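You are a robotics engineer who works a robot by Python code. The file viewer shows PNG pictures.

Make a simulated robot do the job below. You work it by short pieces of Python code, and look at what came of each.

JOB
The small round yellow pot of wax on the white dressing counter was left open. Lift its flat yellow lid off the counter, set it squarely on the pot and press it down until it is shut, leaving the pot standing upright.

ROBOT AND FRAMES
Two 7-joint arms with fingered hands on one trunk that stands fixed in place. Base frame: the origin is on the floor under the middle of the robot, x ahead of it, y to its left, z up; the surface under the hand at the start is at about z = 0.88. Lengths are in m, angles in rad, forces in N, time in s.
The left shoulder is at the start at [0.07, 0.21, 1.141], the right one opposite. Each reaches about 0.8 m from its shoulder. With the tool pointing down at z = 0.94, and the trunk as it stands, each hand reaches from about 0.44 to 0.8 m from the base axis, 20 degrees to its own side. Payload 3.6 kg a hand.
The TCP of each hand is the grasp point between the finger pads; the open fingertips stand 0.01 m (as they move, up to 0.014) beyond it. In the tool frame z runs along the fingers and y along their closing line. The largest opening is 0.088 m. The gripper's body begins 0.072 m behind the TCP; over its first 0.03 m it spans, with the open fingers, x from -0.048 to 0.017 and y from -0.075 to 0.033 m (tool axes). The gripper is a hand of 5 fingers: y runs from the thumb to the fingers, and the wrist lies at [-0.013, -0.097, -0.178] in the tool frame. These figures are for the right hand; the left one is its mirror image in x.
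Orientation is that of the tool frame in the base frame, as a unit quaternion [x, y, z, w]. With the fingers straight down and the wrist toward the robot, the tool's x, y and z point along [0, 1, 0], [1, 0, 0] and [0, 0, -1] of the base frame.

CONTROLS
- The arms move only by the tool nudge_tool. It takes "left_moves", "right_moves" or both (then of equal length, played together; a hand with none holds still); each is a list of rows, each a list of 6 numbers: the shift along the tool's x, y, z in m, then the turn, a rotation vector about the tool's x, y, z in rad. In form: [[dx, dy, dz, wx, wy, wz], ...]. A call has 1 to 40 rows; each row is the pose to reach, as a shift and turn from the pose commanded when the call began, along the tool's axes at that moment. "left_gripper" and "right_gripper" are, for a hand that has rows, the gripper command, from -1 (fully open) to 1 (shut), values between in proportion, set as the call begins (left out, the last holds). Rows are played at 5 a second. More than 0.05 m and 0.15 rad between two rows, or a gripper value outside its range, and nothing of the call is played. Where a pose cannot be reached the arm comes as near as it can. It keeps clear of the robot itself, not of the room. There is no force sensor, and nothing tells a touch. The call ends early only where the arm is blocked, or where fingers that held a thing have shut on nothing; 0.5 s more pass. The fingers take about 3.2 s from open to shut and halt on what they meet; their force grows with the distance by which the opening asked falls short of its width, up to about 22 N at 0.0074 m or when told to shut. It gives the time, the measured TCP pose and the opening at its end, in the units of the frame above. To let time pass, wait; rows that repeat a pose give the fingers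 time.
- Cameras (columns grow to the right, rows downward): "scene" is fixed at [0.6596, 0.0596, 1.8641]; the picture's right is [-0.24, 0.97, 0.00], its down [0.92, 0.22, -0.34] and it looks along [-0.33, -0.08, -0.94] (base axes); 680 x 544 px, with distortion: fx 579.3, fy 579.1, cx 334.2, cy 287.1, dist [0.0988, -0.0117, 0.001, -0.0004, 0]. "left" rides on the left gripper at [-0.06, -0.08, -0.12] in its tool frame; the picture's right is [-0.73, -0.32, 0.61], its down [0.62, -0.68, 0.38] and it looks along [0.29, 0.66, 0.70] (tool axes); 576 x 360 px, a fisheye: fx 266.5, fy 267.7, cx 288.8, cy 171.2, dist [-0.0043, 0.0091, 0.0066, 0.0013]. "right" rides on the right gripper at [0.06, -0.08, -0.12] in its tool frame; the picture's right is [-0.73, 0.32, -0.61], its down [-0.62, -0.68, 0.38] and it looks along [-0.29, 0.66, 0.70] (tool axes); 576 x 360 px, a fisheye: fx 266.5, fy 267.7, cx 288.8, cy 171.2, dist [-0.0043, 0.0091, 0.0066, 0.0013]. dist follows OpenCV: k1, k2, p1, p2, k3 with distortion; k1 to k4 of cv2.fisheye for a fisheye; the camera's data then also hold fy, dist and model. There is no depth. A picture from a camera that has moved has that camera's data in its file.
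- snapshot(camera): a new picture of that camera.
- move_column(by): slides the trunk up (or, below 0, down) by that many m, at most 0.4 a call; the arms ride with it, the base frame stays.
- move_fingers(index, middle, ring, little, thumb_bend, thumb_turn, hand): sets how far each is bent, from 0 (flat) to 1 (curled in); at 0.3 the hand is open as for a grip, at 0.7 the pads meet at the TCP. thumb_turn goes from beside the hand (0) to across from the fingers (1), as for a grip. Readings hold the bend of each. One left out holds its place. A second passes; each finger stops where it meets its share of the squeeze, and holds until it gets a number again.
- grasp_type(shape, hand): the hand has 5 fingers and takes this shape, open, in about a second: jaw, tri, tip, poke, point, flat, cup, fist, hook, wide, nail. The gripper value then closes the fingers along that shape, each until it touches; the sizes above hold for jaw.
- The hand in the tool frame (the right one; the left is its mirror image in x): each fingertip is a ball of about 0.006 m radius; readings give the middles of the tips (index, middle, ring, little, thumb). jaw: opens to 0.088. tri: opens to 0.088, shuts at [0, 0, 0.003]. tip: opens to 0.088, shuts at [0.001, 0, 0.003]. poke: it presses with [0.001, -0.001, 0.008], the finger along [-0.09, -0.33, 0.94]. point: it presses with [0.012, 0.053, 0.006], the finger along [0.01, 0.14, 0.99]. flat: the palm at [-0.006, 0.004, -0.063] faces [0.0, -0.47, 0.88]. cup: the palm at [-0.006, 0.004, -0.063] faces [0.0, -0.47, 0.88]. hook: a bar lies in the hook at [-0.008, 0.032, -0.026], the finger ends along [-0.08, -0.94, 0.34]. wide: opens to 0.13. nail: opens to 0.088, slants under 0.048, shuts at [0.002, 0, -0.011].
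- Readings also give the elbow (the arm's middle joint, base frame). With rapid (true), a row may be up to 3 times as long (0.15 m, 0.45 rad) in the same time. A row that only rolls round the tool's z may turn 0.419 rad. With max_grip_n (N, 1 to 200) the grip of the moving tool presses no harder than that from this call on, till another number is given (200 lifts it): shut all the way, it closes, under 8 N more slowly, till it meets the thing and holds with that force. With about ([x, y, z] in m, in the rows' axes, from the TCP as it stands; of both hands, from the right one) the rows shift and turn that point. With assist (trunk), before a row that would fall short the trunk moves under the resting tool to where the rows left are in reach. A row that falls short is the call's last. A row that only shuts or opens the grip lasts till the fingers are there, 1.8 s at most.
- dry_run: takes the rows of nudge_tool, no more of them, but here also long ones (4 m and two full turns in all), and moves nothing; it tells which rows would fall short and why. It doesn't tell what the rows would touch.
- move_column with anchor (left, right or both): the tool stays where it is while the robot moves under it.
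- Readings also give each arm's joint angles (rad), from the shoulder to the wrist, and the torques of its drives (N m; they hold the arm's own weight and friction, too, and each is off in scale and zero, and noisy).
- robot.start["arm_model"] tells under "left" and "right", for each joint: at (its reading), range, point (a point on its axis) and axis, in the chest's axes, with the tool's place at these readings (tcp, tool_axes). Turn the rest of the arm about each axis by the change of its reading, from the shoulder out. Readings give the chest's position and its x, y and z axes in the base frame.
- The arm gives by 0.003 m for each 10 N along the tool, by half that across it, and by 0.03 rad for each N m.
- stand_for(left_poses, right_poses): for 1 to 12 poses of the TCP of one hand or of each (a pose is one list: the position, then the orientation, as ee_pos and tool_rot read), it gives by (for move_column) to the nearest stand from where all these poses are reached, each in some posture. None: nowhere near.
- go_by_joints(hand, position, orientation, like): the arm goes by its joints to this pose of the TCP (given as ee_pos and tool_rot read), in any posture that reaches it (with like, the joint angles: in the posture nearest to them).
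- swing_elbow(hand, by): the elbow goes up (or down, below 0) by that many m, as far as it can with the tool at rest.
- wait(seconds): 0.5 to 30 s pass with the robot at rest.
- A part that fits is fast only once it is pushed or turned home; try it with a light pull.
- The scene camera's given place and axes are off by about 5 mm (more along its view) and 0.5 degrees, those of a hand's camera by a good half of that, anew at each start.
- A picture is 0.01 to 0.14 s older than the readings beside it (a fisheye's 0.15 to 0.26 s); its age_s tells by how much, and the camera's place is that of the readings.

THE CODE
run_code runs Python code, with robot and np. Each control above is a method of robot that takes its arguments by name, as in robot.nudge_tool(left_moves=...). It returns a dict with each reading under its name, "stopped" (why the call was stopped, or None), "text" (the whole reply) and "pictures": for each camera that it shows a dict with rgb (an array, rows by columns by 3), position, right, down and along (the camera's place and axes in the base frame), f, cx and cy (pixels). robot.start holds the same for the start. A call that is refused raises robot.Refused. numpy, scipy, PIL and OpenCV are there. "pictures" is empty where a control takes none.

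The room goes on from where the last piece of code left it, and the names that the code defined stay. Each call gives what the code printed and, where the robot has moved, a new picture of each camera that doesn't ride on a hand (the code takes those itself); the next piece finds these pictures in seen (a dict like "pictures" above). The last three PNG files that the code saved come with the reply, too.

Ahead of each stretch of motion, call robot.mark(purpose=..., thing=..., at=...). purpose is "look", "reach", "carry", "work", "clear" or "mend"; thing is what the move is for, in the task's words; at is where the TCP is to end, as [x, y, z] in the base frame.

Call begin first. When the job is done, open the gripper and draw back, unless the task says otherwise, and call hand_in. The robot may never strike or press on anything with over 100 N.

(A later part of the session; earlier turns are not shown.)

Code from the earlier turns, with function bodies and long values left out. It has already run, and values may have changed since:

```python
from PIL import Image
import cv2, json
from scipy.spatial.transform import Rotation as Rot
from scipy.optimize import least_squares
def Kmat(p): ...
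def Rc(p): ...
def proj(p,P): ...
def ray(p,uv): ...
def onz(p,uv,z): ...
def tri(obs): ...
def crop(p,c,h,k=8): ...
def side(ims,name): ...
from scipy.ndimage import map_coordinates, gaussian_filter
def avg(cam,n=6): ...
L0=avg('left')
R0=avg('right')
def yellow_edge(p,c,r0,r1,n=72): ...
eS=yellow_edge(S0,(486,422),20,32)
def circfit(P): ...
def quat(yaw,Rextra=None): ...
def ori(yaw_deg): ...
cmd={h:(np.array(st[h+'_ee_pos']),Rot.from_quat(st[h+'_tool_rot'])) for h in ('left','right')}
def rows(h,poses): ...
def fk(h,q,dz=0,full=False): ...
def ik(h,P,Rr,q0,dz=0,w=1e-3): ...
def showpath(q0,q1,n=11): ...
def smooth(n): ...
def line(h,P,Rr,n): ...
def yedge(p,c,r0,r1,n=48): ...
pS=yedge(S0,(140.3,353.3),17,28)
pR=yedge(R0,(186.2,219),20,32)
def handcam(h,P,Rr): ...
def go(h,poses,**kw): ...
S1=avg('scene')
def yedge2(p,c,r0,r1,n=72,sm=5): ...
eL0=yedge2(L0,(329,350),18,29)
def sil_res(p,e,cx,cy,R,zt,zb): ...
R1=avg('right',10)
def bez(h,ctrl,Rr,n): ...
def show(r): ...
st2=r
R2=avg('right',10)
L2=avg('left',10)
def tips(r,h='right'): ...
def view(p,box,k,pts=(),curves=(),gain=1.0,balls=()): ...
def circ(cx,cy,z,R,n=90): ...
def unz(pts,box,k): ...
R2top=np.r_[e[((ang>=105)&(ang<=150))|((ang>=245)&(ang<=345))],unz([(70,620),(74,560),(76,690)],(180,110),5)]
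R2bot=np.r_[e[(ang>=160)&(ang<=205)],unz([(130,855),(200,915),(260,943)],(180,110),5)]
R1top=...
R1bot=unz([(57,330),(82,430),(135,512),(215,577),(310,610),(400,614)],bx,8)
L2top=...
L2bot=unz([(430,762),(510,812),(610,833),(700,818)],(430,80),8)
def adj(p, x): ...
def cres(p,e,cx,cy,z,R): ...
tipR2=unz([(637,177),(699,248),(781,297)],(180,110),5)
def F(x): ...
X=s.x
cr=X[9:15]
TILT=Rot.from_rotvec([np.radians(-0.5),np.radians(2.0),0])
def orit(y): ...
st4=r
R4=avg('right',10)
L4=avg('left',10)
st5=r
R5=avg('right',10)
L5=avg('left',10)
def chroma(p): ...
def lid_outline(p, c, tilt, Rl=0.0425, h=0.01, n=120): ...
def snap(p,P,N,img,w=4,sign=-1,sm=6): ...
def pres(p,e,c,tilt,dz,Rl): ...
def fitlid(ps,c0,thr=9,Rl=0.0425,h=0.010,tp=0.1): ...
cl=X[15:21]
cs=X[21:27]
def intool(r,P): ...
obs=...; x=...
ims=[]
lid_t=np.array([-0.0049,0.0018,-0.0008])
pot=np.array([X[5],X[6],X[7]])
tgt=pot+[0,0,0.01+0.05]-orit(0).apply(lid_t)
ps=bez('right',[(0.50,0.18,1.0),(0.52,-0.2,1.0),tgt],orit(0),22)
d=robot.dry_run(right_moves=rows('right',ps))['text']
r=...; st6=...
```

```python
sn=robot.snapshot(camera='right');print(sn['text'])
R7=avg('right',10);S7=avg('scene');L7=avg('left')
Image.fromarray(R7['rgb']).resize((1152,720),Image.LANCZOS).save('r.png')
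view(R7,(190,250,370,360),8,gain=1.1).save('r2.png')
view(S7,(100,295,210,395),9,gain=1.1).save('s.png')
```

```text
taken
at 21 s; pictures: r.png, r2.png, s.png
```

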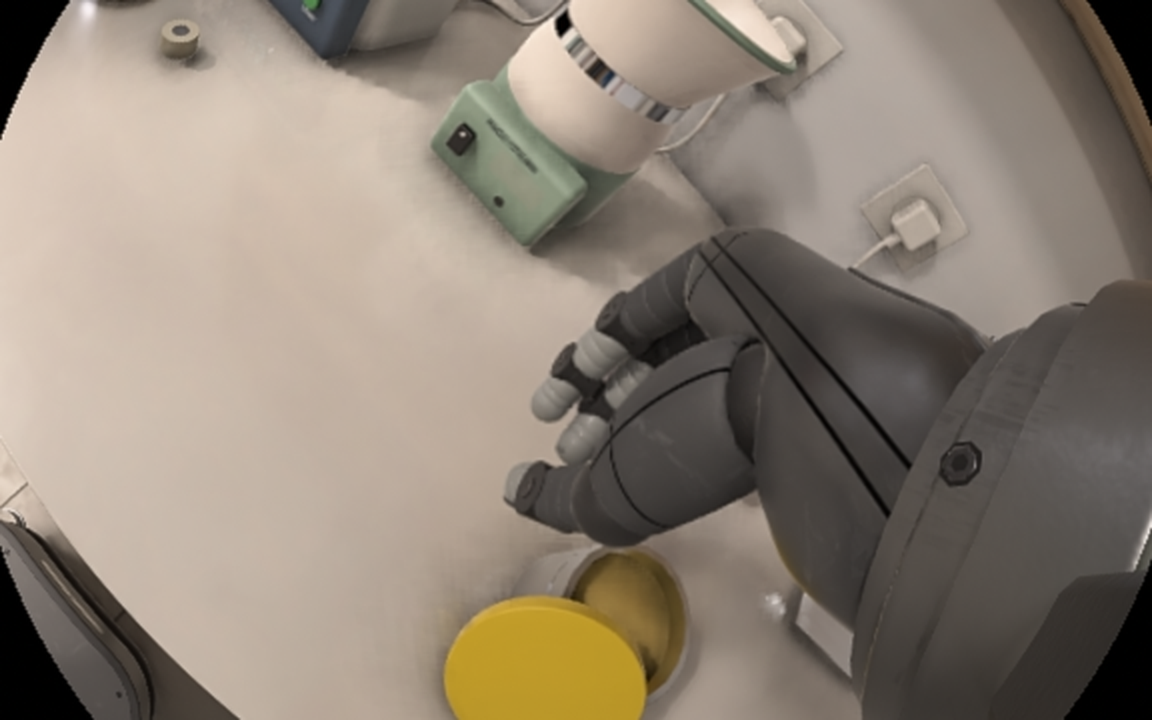

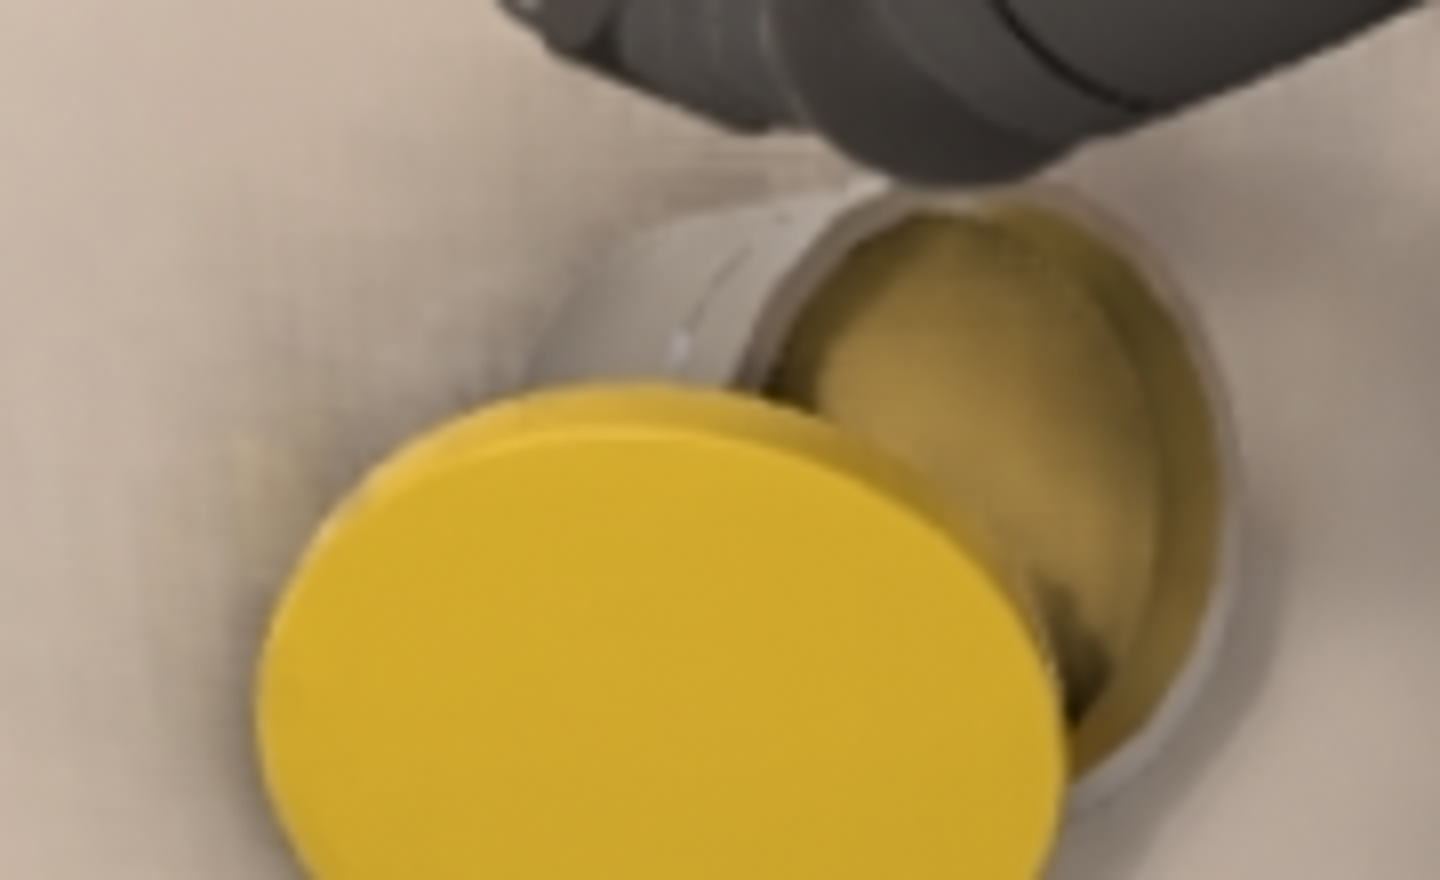

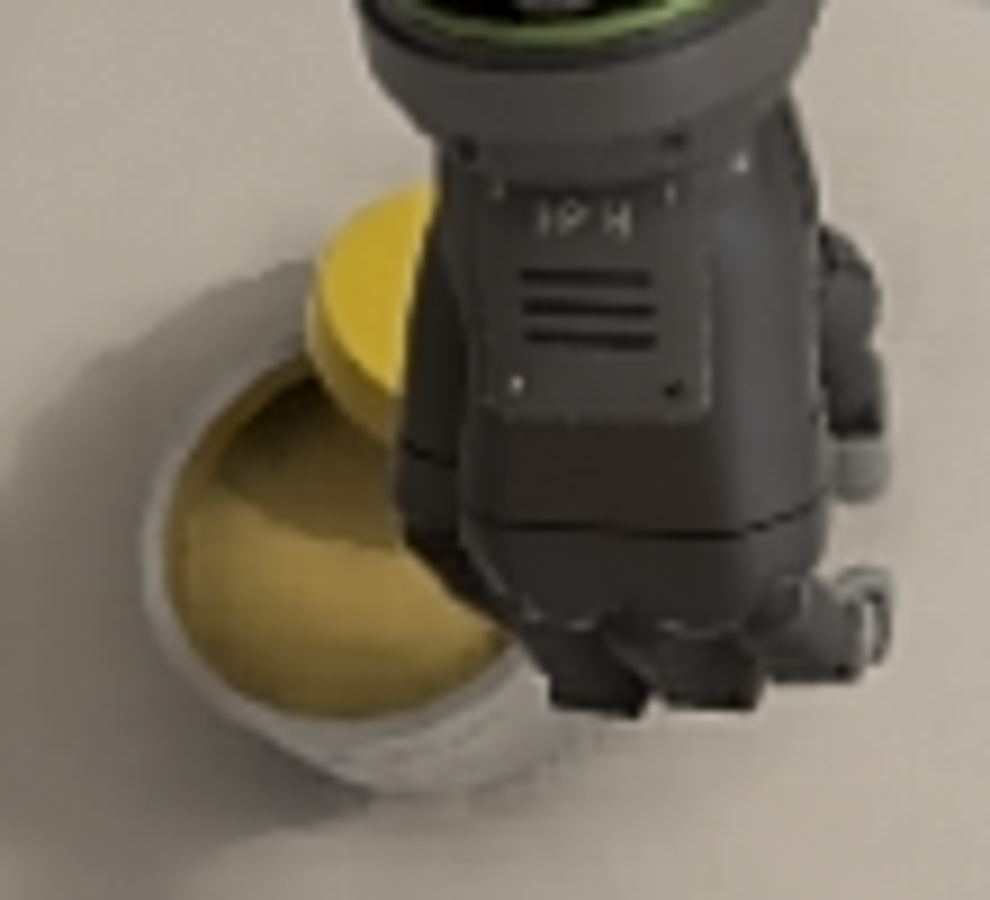

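```python
R7=avg('right',12);S7=avg('scene')
r7=adj(R7,cr);s7=adj(S7,cs)
R7top=unz([(312,878),(270,790),(256,700),(275,610),(330,530),(450,458),(540,436),(640,432),(740,446),(840,480),(930,535),(1000,610),(1050,700),(1067,790),(1055,870)],(190,250),8)
R7bot=unz([(440,425),(520,392),(620,380),(720,388),(820,418),(900,462),(970,520)],(190,250),8)
S7top=unz([(430,186),(380,200),(340,235),(318,285),(325,335),(355,372),(395,397)],(100,295),9)
S7bot=unz([(310,350),(330,395),(360,428),(390,443)],(100,295),9)
def f(x):
    c,t=x[:3],x[3:5];h=x[5]
    return np.r_[pres(r7,R7top,c,t,0,0.0422),pres(r7,R7bot,c,t,-h,0.0425),pres(s7,S7top,c,t,0,0.0422),pres(s7,S7bot,c,t,-h,0.0425)]
s=least_squares(f,[0.475,-0.27,0.92,-0.4,-0.7,0.01]);xl=s.x;print(xl,s.fun)
nl=cv2.Rodrigues(np.r_[xl[3:5],0])[0][:,2];print('normal',nl,'tilt',np.degrees(np.arccos(nl[2])),'azim',np.degrees(np.arctan2(nl[1],nl[0])))
top,bot,fr,N=lid_outline(r7,xl[:3],xl[3:5],0.0425,xl[5]);print('low',bot[np.argmin(bot[:,2])],'high',top[np.argmax(top[:,2])],bot[np.argmax(bot[:,2])])
cv=lambda p:[(proj(p,top),(0,255,0)),(proj(p,bot),(0,0,255)),(proj(p,circ(*pot,X[8])),(255,0,0)),(proj(p,circ(*pot,0.0385)),(255,0,0)),(proj(p,circ(pot[0],pot[1],0.879,0.0385)),(255,0,255))]
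view(r7,(190,250,370,360),8,gain=1.1,curves=cv(r7)).save('r2.png')
view(s7,(100,295,210,395),9,gain=1.1,curves=cv(s7)).save('s.png')
```

```text
[ 0.4762 -0.2802  0.9213 -0.2722 -0.7829  0.0108] [-0.3216 -0.1805  0.2031  0.431   0.4033 -0.0912 -0.2906 -0.383  -0.2579 -0.067  -0.0629 -0.4925 -0.2981  0.0642  0.4031  0.3748  0.7592  0.5605  0.4881  0.2527 -0.1259 -0.3169  0.5083  0.7993
  0.3622  0.7645  1.4752  1.1883  0.0415 -0.0014 -0.025  -0.1516 -1.2404]
normal [-0.6963  0.2421  0.6757] tilt 47.492674262416685 azim 160.8318692746241
low [ 0.4563 -0.2742  0.8827] high [ 0.5036 -0.2888  0.9526] [ 0.5111 -0.2914  0.9453]
at 21 s; pictures: r2.png, s.png
```

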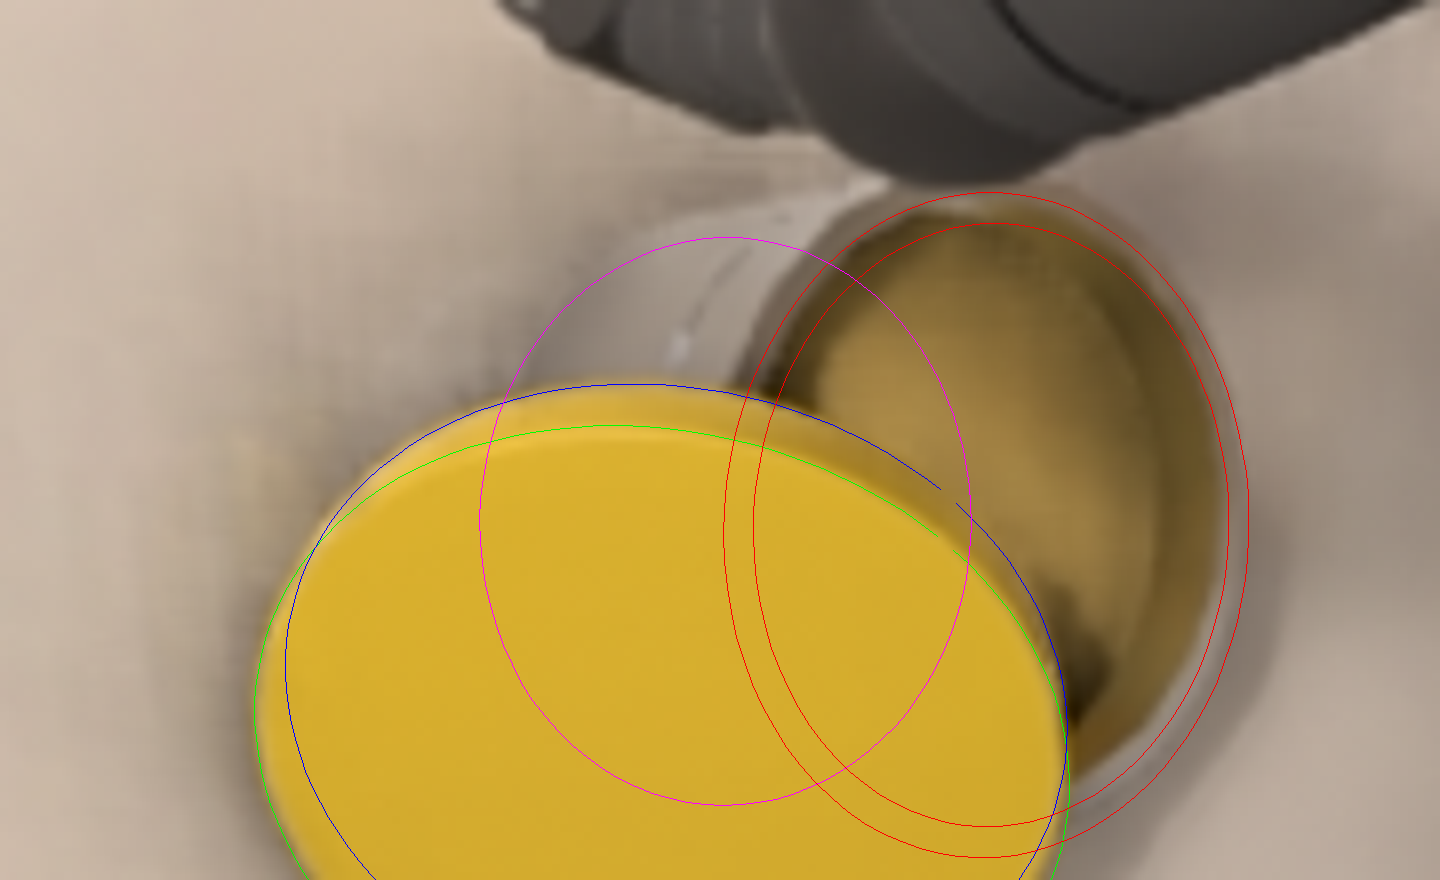

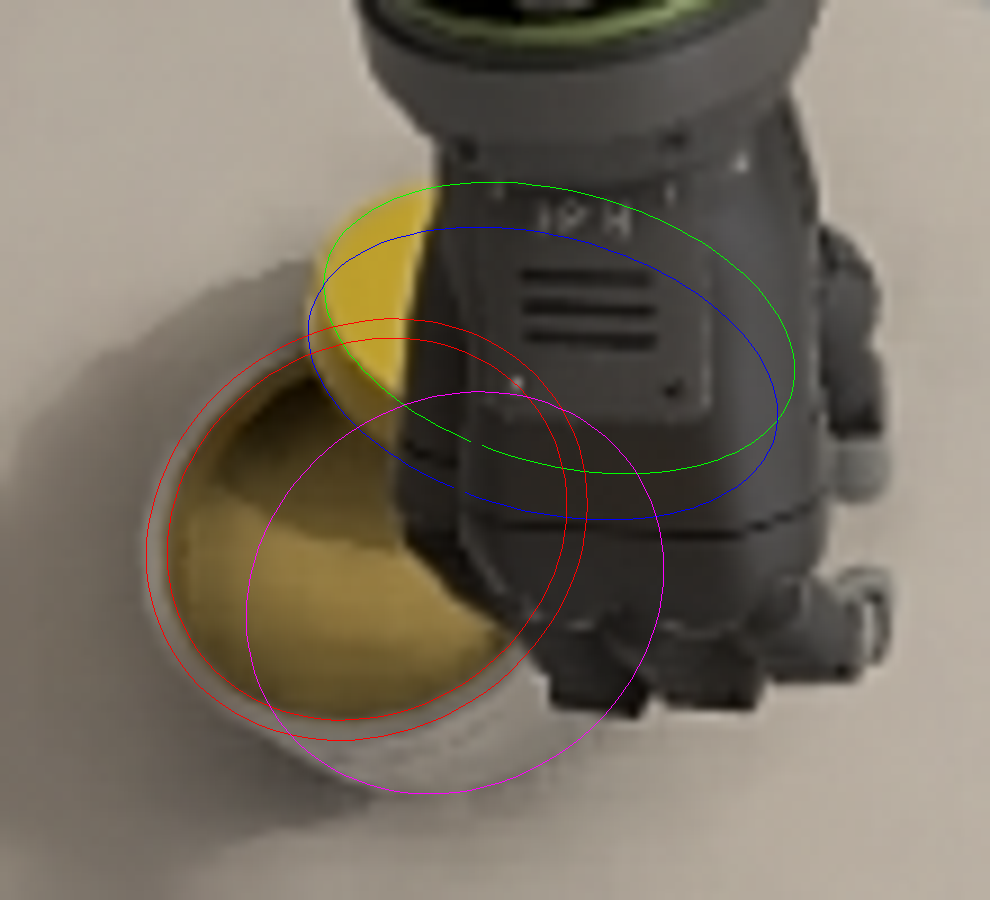

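```python
r5=adj(R5,cr);l5=adj(L5,cl)
feat={'thumbIP':((280,668),(958,455)),'indexDIP':((472,160),(322,540)),'indexPIP':((550,115),(358,458))}
for k,(a,b) in feat.items():
    P,e=tri([(r5,unz([a],(180,110),4)),(l5,unz([b],(430,70),8))]);print(k,intool(st5,P),np.array(e))
view(r5,(215,215,345,320),8,balls=tips(st5),gain=1.8).save('a.png')
view(r5,(265,110,375,205),8,balls=tips(st5),gain=1.8).save('b.png')
view(l5,(440,75,570,175),10,balls=tips(st5),gain=2.0).save('c.png')
```

```text
thumbIP [ 0.0084 -0.0413 -0.0131] [0.0007 0.0007]
indexDIP [ 0.0134  0.0443 -0.0107] [0.0003 0.0003]
indexPIP [ 0.0147  0.0388 -0.0316] [0.0009 0.0009]
at 21 s; pictures: a.png, b.png, c.png
```

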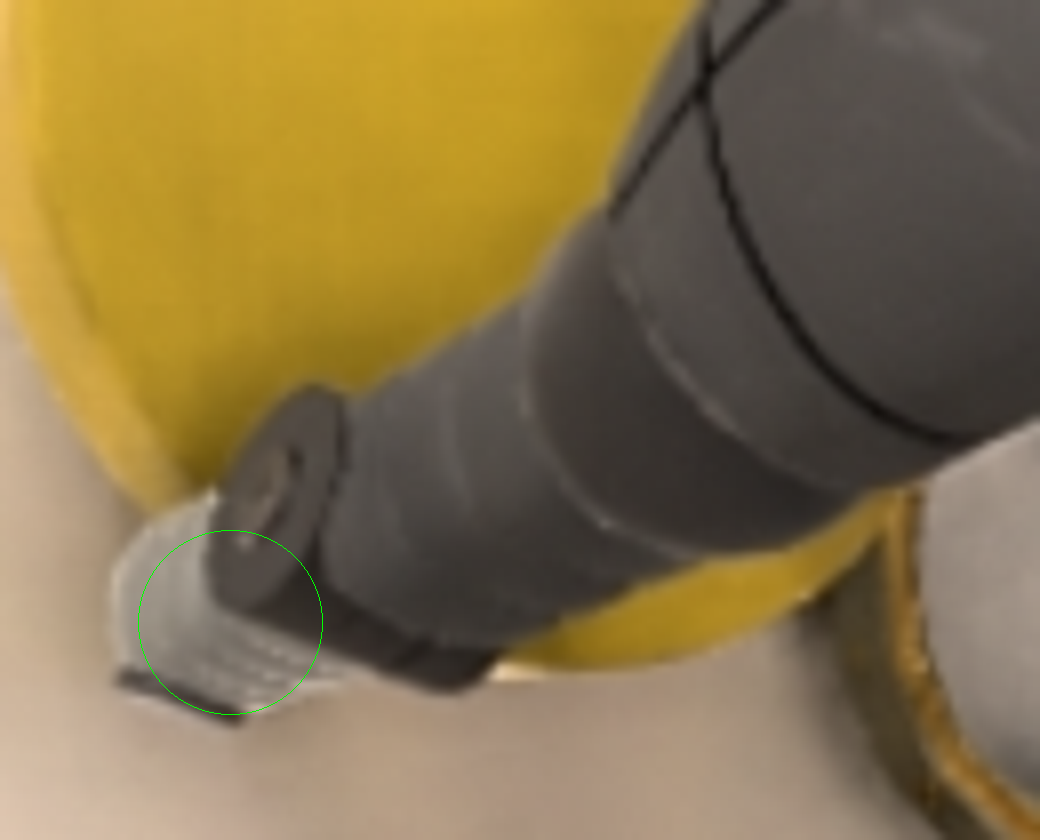

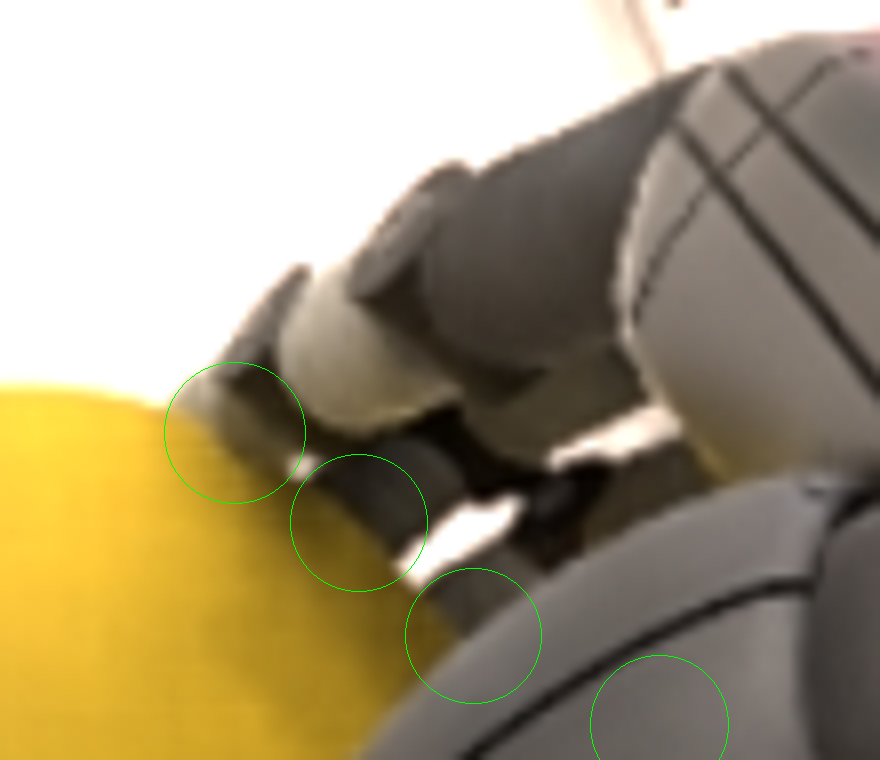

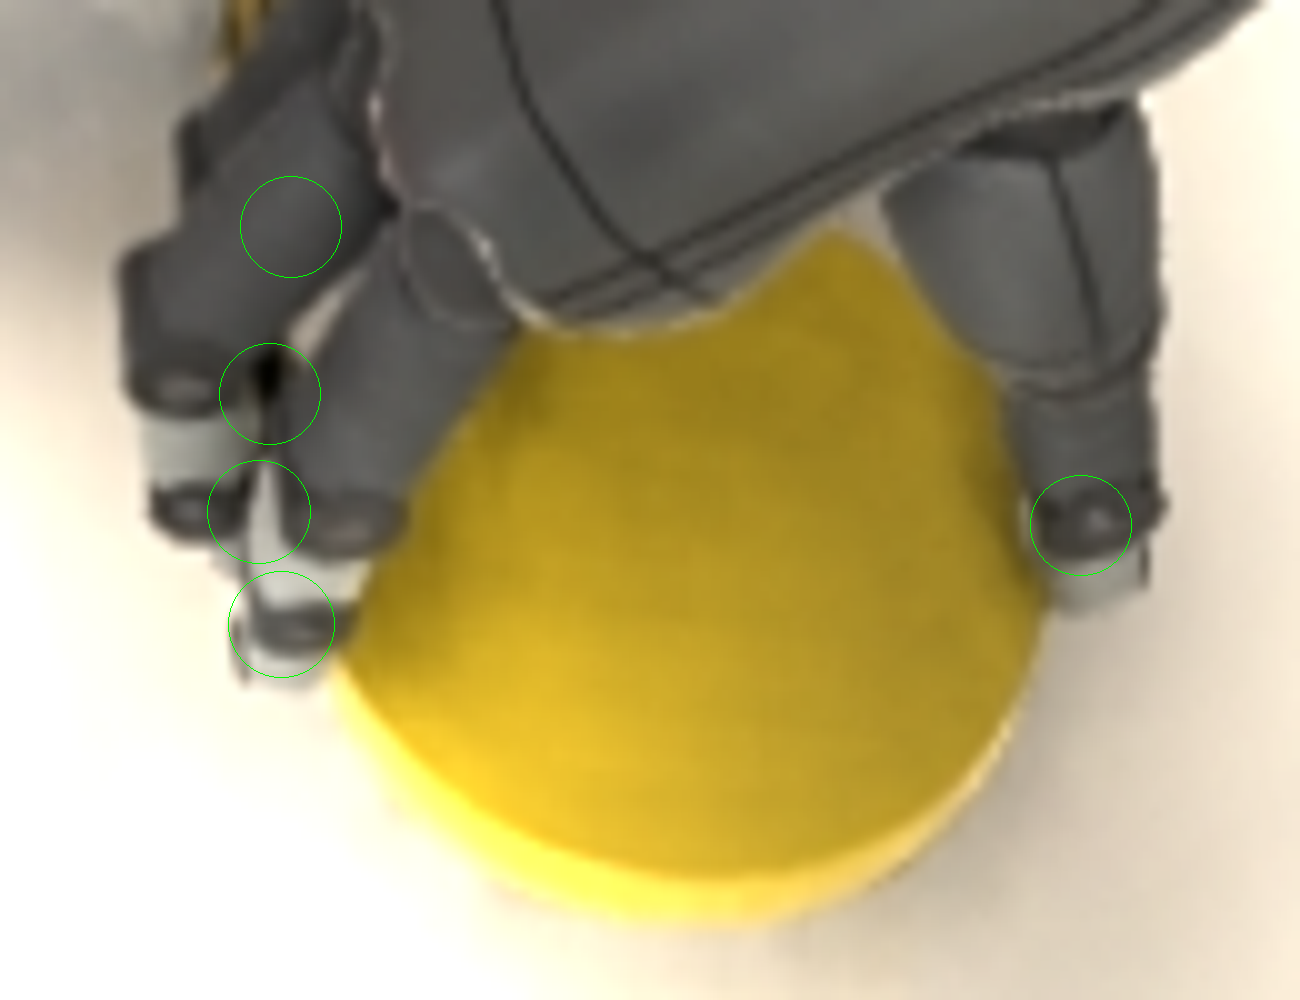

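```python
qnow=np.array(st6['right_joint angles'])
def grasp_ori(n,phi):
    up=np.array([0,0,1.])-n*n[2];up/=np.linalg.norm(up)
    y=Rot.from_rotvec(n*np.radians(phi)).apply(up);z=-n
    return Rot.from_matrix(np.c_[np.cross(y,z),y,z])*TILT
def leveler(n):
    ax=np.cross(n,[0,0,1.]);s=np.linalg.norm(ax);return Rot.from_rotvec(ax/max(s,1e-9)*np.arctan2(s,n[2]))
lid_g=np.array([-0.0048,0.0017,-0.0055])
for phi in (55,65,75,90,-75,-90):
    G=grasp_ori(nl,phi);Pg=xl[:3]-G.apply(lid_g);Gf=leveler(nl)*G;Pf=pot+[0,0,0.003]-Gf.apply(lid_g)
    q,e=ik('right',Pg,G,qnow);q2,e2=ik('right',Pf,Gf,q)
    ps=[(Pg+0.045*nl,G),(Pg,G),(Pf+[-0.02,0,0.03],Gf),(Pf,Gf)]
    print(phi,Pg,'rot',np.degrees((G*cmd['right'][1].inv()).magnitude()),'\n ',q,round(e,4),'elb',fk('right',q,full=True)[2][3],'wr',fk('right',q,full=True)[2][5],'cam',Pg+G.apply([0.06,-0.08,-0.12]),'\n ',q2,round(e2,4))
    T=Pg+G.apply(np.array(st2['right_fingertips']));print('  tips z',T[:,2],'r from pot',np.hypot(*(T[:,:2]-pot[:2]).T))
    print('  ',robot.dry_run(right_moves=rows('right',ps))['text'].split('\n')[0])
```

```text
55 [ 0.4772 -0.2789  0.914 ] rot 53.387183271558165 
  [ 1.2314  1.4897 -1.785   2.345  -0.4    -0.6669  1.1308] 0.0 elb [ 0.1184 -0.5138  1.1179] wr [ 0.2981 -0.3134  1.0029] cam [ 0.3226 -0.2616  0.928 ] 
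  [ 1.3265  1.2719 -1.3903  1.829   1.5814 -0.8878 -0.096 ] 0.0
  tips z [0.9401 0.9469 0.9577 0.9754 0.8911] r from pot [0.0636 0.0519 0.0421 0.036  0.0883]
   every row is in reach
65 [ 0.4768 -0.2797  0.9138] rot 58.432520909290055 
  [ 1.2737  1.5126 -1.7708  2.3267 -0.2091 -0.5292  0.85  ] 0.0 elb [ 0.1129 -0.515   1.1224] wr [ 0.3063 -0.3233  1.0149] cam [ 0.3218 -0.2787  0.9333] 
  [ 1.2861  1.2452 -1.3317  1.7516  1.7363 -0.947  -0.3777] 0.0
  tips z [0.9329 0.9406 0.9524 0.9713 0.8978] r from pot [0.0701 0.0596 0.0514 0.046  0.0869]
   every row is in reach
75 [ 0.4765 -0.2806  0.9138] rot 64.54823581843786 
  [ 1.3273  1.5218 -1.7654  2.3049  0.1005 -0.4351  0.454 ] 0.0 elb [ 0.1112 -0.5154  1.1255] wr [ 0.3161 -0.3307  1.0276] cam [ 0.3233 -0.2949  0.9406] 
  [ 1.2912  1.2099 -1.3254  1.6673  1.8691 -1.0268 -0.6304] 0.0
  tips z [0.9253 0.9338 0.946  0.966  0.9051] r from pot [0.0756 0.0663 0.0598 0.0558 0.0847]
   every row is in reach
90 [ 0.4762 -0.2819  0.914 ] rot 75.14253210311388 
  [ 1.4287  1.5105 -1.7796  2.267   0.6954 -0.4269 -0.2664] 0.0 elb [ 0.1159 -0.5149  1.1288] wr [ 0.333  -0.3364  1.047 ] cam [ 0.3295 -0.3167  0.9548] 
  [ 1.377   1.1457 -1.4186  1.5322  2.0402 -1.1587 -0.9677] 0.0
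  tips z [0.9137 0.9227 0.9353 0.9563 0.9169] r from pot [0.0819 0.0744 0.0705 0.0692 0.0797]
   every row is in reach
-75 [ 0.4837 -0.2797  0.9209] rot 112.32593627057543 
  [ 2.1305  0.9566 -2.4968  2.1286  0.7384 -1.4137  3.002 ] 0.1355 elb [ 0.2446 -0.451   1.2232] wr [ 0.402  -0.2542  1.0742] cam [ 0.4507 -0.1701  1.0271] 
  [ 2.14    0.4766 -2.5649  1.6599  1.6711 -1.4137  2.573 ] 0.0
  tips z [0.9394 0.9282 0.9197 0.9206 0.9119] r from pot [0.062  0.0686 0.0791 0.0943 0.084 ]
   right hand would fall short: row 1, 2, 3 (row 1: joint 3, 6 at its end (1 is at the shoulder); short by 0.053 m and 0.96 rad; the last pose is in reach with the trunk moved by 0.05 m; with assist the robot looks for a place from which the rows are in reach)
-90 [ 0.4837 -0.281   0.9214] rot 125.57521440822538 
  [ 1.9818  1.11   -2.2715  2.0813  0.7995 -1.4137  3.002 ] 0.1529 elb [ 0.2212 -0.4753  1.1867] wr [ 0.411  -0.2793  1.0807] cam [ 0.4614 -0.1875  1.0445] 
  [ 2.1031  0.4669 -2.5656  1.5795  1.7939 -1.4137  2.7169] 0.0252
  tips z [0.9284 0.917  0.908  0.9092 0.9239] r from pot [0.0714 0.0758 0.0844 0.0989 0.0778]
   right hand would fall short: row 1, 2, 3, 4 (row 1: joint 3, 6 at its end (1 is at the shoulder); short by 0.053 m and 1.047 rad; the last pose is in reach with the trunk moved by 0.1 m; with assist the robot looks for a place from which the rows are in reach)
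at 21 s; pictures: scene
```

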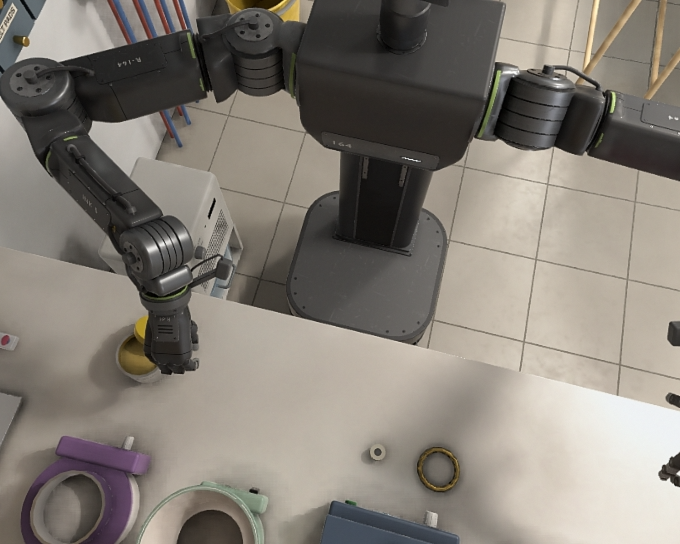

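```python
PHI=85
G=grasp_ori(nl,PHI);Pg=xl[:3]-G.apply(lid_g)
ps=bez('right',[(0.455,-0.235,0.99),Pg+0.045*nl],G,17)
def lid_dist(P,c,n,h=0.0108,Rl=0.0425):
    d=P-c;a=d@n;rad=np.linalg.norm(d-np.outer(a,n),axis=1)
    return np.hypot(np.maximum(rad-Rl,0),np.maximum(np.maximum(a,-h-a),0))
print([round(float(lid_dist(p+q.apply(np.array(st2['right_fingertips'])),xl[:3],nl).min()),3) for p,q in ps])
print(max((a[1].inv()*b[1]).magnitude() for a,b in zip(ps,ps[1:])))
d=robot.dry_run(right_moves=rows('right',ps))['text'];print(d)
if d.startswith('every'):
    robot.mark(purpose="mend",thing="flat yellow lid",at=Pg.tolist())
    r=go('right',ps,right_gripper=-0.68);show(r);st8=r
    R8=avg('right',10);R8=avg('right',10);S8=avg('scene')
    r8=adj(R8,cr);s8=adj(S8,cs)
    view(r8,(140,110,370,345),5,curves=cv(r8),gain=1.1).save('r.png')
    view(s8,(90,270,220,395),8,curves=cv(s8),gain=1.1).save('s.png')
```

```text
[0.087, 0.087, 0.086, 0.086, 0.085, 0.085, 0.083, 0.079, 0.073, 0.068, 0.063, 0.058, 0.054, 0.05, 0.048, 0.046, 0.046]
0.10991819264852919
every row is in reach
right fingertips at the last pose, as now bent (base frame): [[0.448, -0.261, 0.938], [0.453, -0.272, 0.948], [0.463, -0.268, 0.961], [0.463, -0.274, 0.977], [0.442, -0.282, 0.941]]
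time_s 25.2
right_ee_pos [0.4451, -0.2689, 0.9441]
right_tool_rot [0.192, 0.903, -0.042, 0.381]
right_grip_width 0.1095
right_bend [0.23, 0.23, 0.22, 0.16, 0.0, 1.0]
right_fingertips [[0.0047, 0.0594, -0.0038], [-0.0087, 0.06, -0.0031], [-0.0228, 0.0602, -0.0057], [-0.0352, 0.0573, -0.0226], [0.0003, -0.0609, -0.0046]]
right_joint angles [1.4, 1.614, -1.682, 2.443, 0.627, -0.51, -0.099]
right_joint torques [4.56, 0.63, 4.88, 1.59, -0.45, 0.31, 0.11]
chest position [0.0016, 0.001, 1.1376]
at 25 s; pictures: scene, r.png, s.png
```

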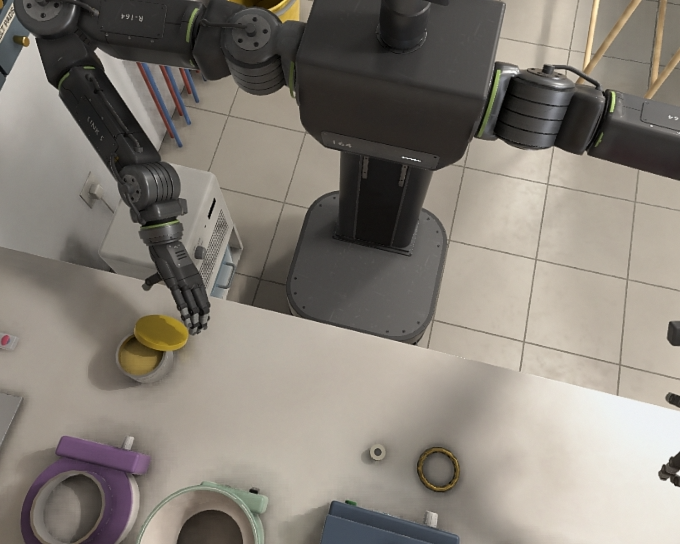

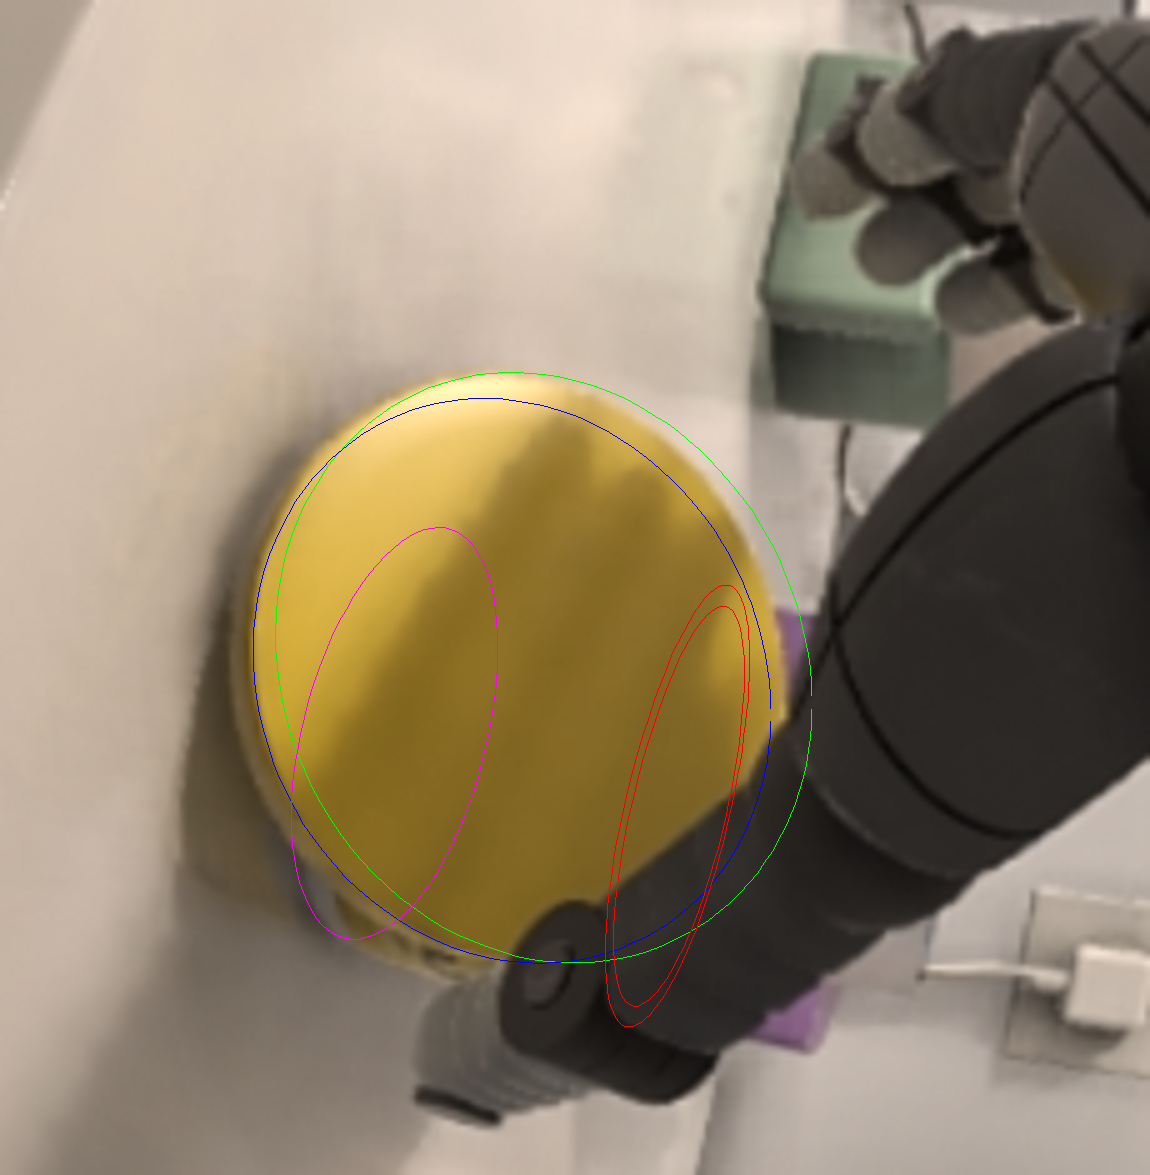

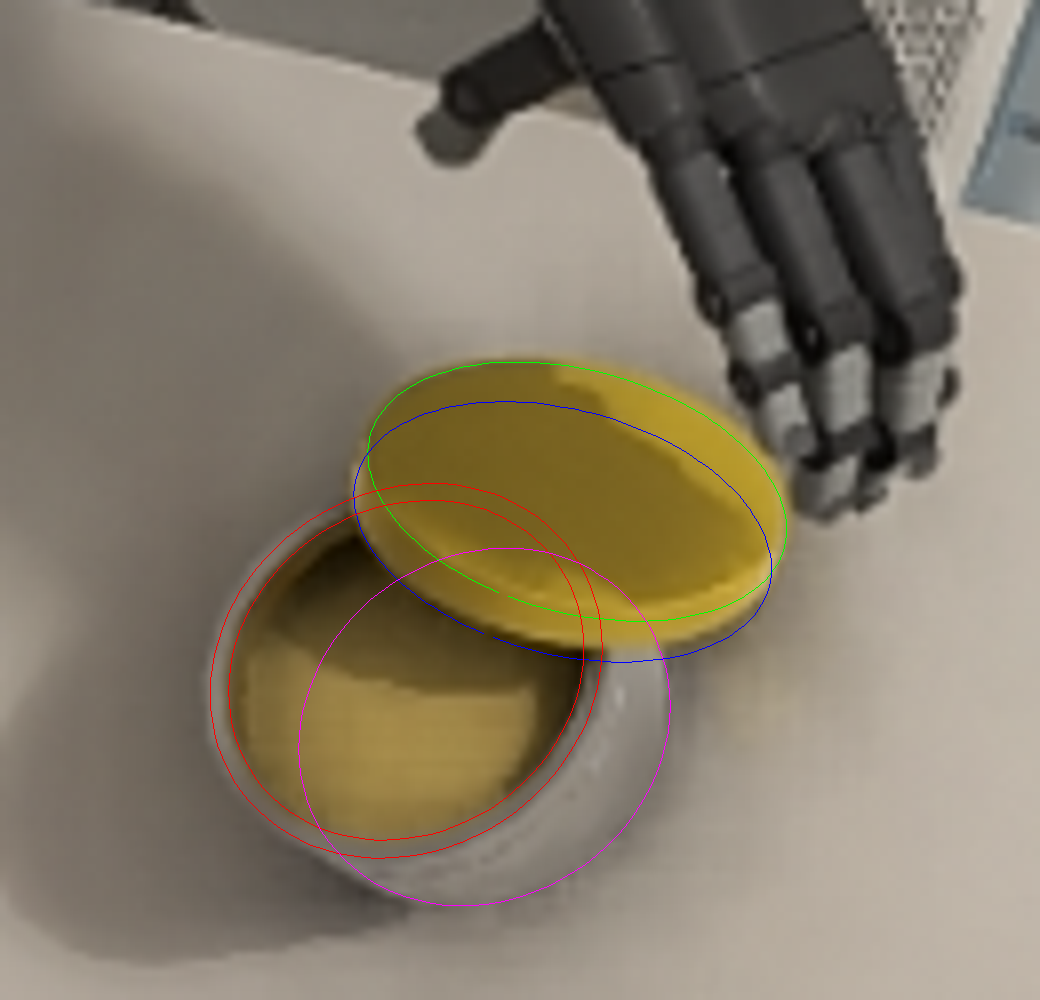

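```python
R8top=unz([(400,397),(450,378),(510,373),(570,384),(630,413),(690,467),(740,535),(772,610),(788,700),(495,965),(440,952),(380,922),(320,860),(278,785),(256,700),(252,620),(268,545)],(140,110),5)
R8bot=unz([(240,570),(228,640),(236,730),(268,815),(320,885),(390,937)],(140,110),5)
S8top=unz([(368,425),(400,385),(460,361),(540,355),(620,368),(700,403),(760,452),(789,510),(775,575)],(90,270),8)
S8bot=unz([(351,490),(368,535),(420,585),(490,623),(560,645),(630,652),(700,640)],(90,270),8)
R7pin=unz([(765,385),(800,310),(860,245),(920,212),(1020,205),(1090,240),(1150,305),(1195,390),(1220,490),(1208,590),(1175,690),(1120,755)],(190,250),8)
thumbR2=unz([(277,1052)],(180,110),5)
def shift(p,d):
    q=dict(p);q['position']=p['position']+d;return q
def F2(x,extra=None):
    cx,cy,Rl,zt,zb,px,py,pz,pr=x[:9];cr,cl,cs=x[9:15],x[15:21],x[21:27];c,t=x[27:30],x[30:32];N=x[32:47].reshape(5,3);h=zt-zb
    w=lambda r,n=6:r*np.sqrt(n/len(r))/0.6
    r0,r1,r2,r7,r8=[shift(adj(p,cr),d) for p,d in zip((R0,R1,R2,R7,R8),N)];l0,l2=adj(L0,cl),adj(L2,cl);s=adj(S1,cs)
    n=cv2.Rodrigues(np.r_[t,0])[0][:,2];low=c[2]-h*n[2]-Rl*np.sqrt(1-n[2]**2)
    return np.r_[w(cres(r2,R2top,cx,cy,zt,Rl-.0004)),w(cres(r2,R2bot,cx,cy,zb,Rl),3),w(cres(r1,R1top,cx,cy,zt,Rl-.0004)),w(cres(r1,R1bot,cx,cy,zb,Rl),3),
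      w(cres(l2,L2top,cx,cy,zt,Rl-.0004)),w(cres(l2,L2bot,cx,cy,zb,Rl),3),w(cres(l0,eL0[len(eL0)//4:len(eL0)*2//3],cx,cy,zt,Rl),2),w(sil_res(s,eS,cx,cy,Rl,zt,zb)*570),
      w(cres(s,pS,px,py,pz,pr)),w(cres(r0,pR,px,py,pz,pr)),w(cres(r7,R7pin,px,py,pz,pr)),
      w(pres(r7,R7top,c,t,0,Rl-.0004)),w(pres(r7,R7bot,c,t,-h,Rl),3),w(pres(r8,R8top,c,t,0,Rl-.0004)),w(pres(r8,R8bot,c,t,-h,Rl),3),w(pres(s,S8top,c,t,0,Rl-.0004),4),w(pres(s,S8bot,c,t,-h,Rl),3),
      (low-zb)/0.0005,(proj(adj(R2,cr),tips(st2)[:3])-tipR2).ravel()/1.0,(proj(adj(R2,cr),tips(st2)[4])-thumbR2).ravel()/2,
      N.ravel()/0.0007,cr/np.r_[[.003]*3,[.005]*3],cl/np.r_[[.003]*3,[.005]*3],cs/np.r_[.005,.005,.01,[.009]*3]]
s=least_squares(F2,np.r_[X,xl[:5],np.zeros(15)],x_scale=0.001);X2=s.x
sd=np.sqrt(np.diag(np.linalg.inv(s.jac.T@s.jac)))
print(X2[:9],'\n',sd[:9],'\n',X2[9:27].reshape(3,6),'\n',X2[27:32],sd[27:32],'\n',X2[32:].reshape(5,3),s.cost)
cr,cl,cs=X2[9:15],X2[15:21],X2[21:27];pot=X2[5:8];xl=np.r_[X2[27:32],X2[3]-X2[4]];RL=X2[2];H=xl[5]
nl=cv2.Rodrigues(np.r_[xl[3:5],0])[0][:,2];print('normal',nl,'tilt',np.degrees(np.arccos(nl[2])),'azim',np.degrees(np.arctan2(nl[1],nl[0])))
r8=adj(R8,cr);s8=adj(S8,cs)
top,bot,fr,N=lid_outline(r8,xl[:3],xl[3:5],RL,H)
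view(r8,(140,150,330,345),5,curves=cv(r8),gain=1.1).save('r.png')
view(s8,(90,270,220,395),8,curves=cv(s8),gain=1.1,balls=tips(st8)).save('s.png')
for Rp,stt in ((R4,st4),(R5,st5)):
    x,obs,m=fitlid([adj(Rp,cr)],np.array(stt['right_ee_pos'])+[0.0035,-0.0015,0.0],Rl=RL,h=H);print(x[:3],np.degrees(x[3:]),'tool',intool(stt,x[:3]),round(m,2))
```

```text
[ 0.4901  0.2713  0.0431  0.8883  0.879   0.5243 -0.2981  0.9271  0.0355] 
 [0.0009 0.0008 0.0002 0.0009 0.001  0.0011 0.0009 0.0013 0.0003] 
 [[ 0.0019 -0.0005  0.0031 -0.0016 -0.0016 -0.0049]
 [-0.0005 -0.0002 -0.0031  0.0026  0.0026  0.0044]
 [-0.0026 -0.0005  0.0033 -0.0024  0.0005 -0.0061]] 
 [ 0.4771 -0.2818  0.9172 -0.2379 -0.7816] [0.001  0.0007 0.0008 0.0154 0.0099] 
 [[-0.0001 -0.0001  0.    ]
 [-0.0003 -0.0002 -0.0002]
 [ 0.0003  0.0004  0.0006]
 [-0.0003 -0.0002 -0.0003]
 [ 0.0004  0.0002 -0.0003]] 27.8047974999799
normal [-0.6975  0.2123  0.6844] tilt 46.80945490575896 azim 163.0735772432901
[0.494  0.2737 0.8884] [ 0.2614 -0.5342] tool [-0.0056  0.0023 -0.0005] 0.09
[0.493  0.268  0.9272] [ 0.3579 -1.2728] tool [-0.0057  0.0026  0.0011] 0.1
at 25 s; pictures: r.png, s.png
```

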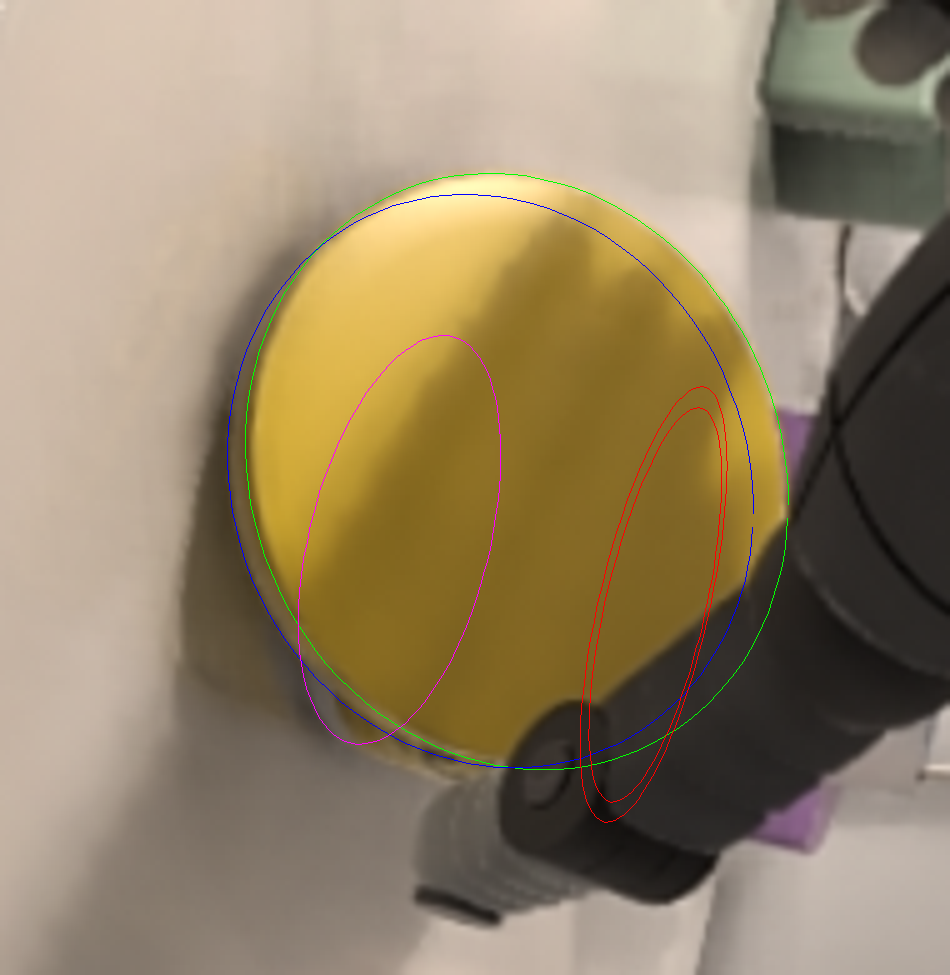

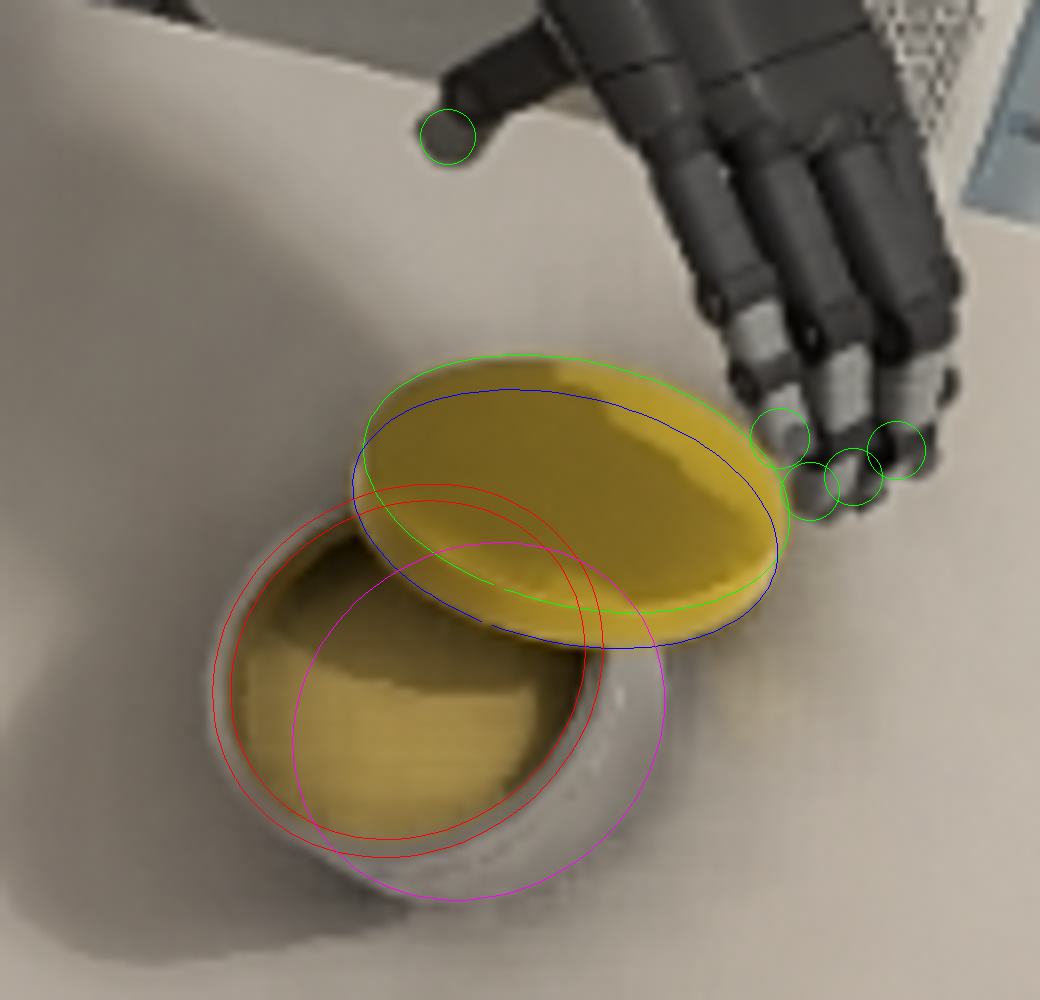

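```python
lid_g=np.array([-0.005,0.0015,-0.005])
G=grasp_ori(nl,PHI);Pg=xl[:3]-G.apply(lid_g)
r=go('right',bez('right',[Pg+0.03*nl,Pg+0.01*nl,Pg],G,7),right_gripper=-0.58);show(r);st9=r;print(Pg)
R9=avg('right',10);S9=avg('scene')
r9=adj(R9,cr);s9=adj(S9,cs)
def fitlid2(p,x0,thr=7,tp=0.3):
    x=np.array(x0,float)
    for it in range(4):
        top,bot,fr,N=lid_outline(p,x[:3],x[3:5],RL,H);im=chroma(p);w=5 if it==0 else 2.5
        et,gt=snap(p,top,N,im,w);eb,gb=snap(p,bot,N,im,w)
        et=et[(~fr)&(gt>thr)];eb=eb[fr&(gb>thr)]
        f=lambda x:np.concatenate([pres(p,e,x[:3],x[3:5],dz,Rr) for e,dz,Rr in((et,0,RL-.0004),(eb,-H,RL)) if len(e)]+[(x[3:5]-x0[3:5])/tp])
        s=least_squares(f,x,loss='cauchy',f_scale=0.5,x_scale=[.001,.001,.001,.01,.01]);x=s.x
    return x,et,eb,np.median(abs(s.fun))
x,et,eb,m=fitlid2(r9,xl[:5]);print(x,intool(st9,x[:3]),m)
view(r9,(180,110,370,345),5,curves=cv(r9)[:2],pts=[et,eb],gain=1.2,balls=tips(st9)).save('r.png')
view(s9,(90,270,220,395),8,curves=cv(s9),gain=1.1).save('s.png')
```

```text
time_s 26.9
right_ee_pos [0.4771, -0.2806, 0.909]
right_tool_rot [0.174, 0.908, -0.034, 0.38]
right_grip_width 0.1025
right_bend [0.26, 0.25, 0.24, 0.19, 0.01, 0.99]
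right_fingertips [[0.0053, 0.0557, -0.0018], [-0.009, 0.0572, -0.0013], [-0.023, 0.057, -0.0038], [-0.0358, 0.0553, -0.022], [0.0003, -0.0582, -0.0029]]
right_joint angles [1.342, 1.525, -1.716, 2.264, 0.621, -0.37, -0.162]
right_joint torques [4.89, 1.37, 5.05, 1.48, -0.38, 0.42, 0.12]
chest position [0.0019, 0.0009, 1.1376]
[ 0.4767 -0.2827  0.91  ]
[ 0.4772 -0.2828  0.9167 -0.2254 -0.7886] [-0.0061 -0.0015 -0.005 ] 0.13567697891721855
at 27 s; pictures: scene, r.png, s.png
```

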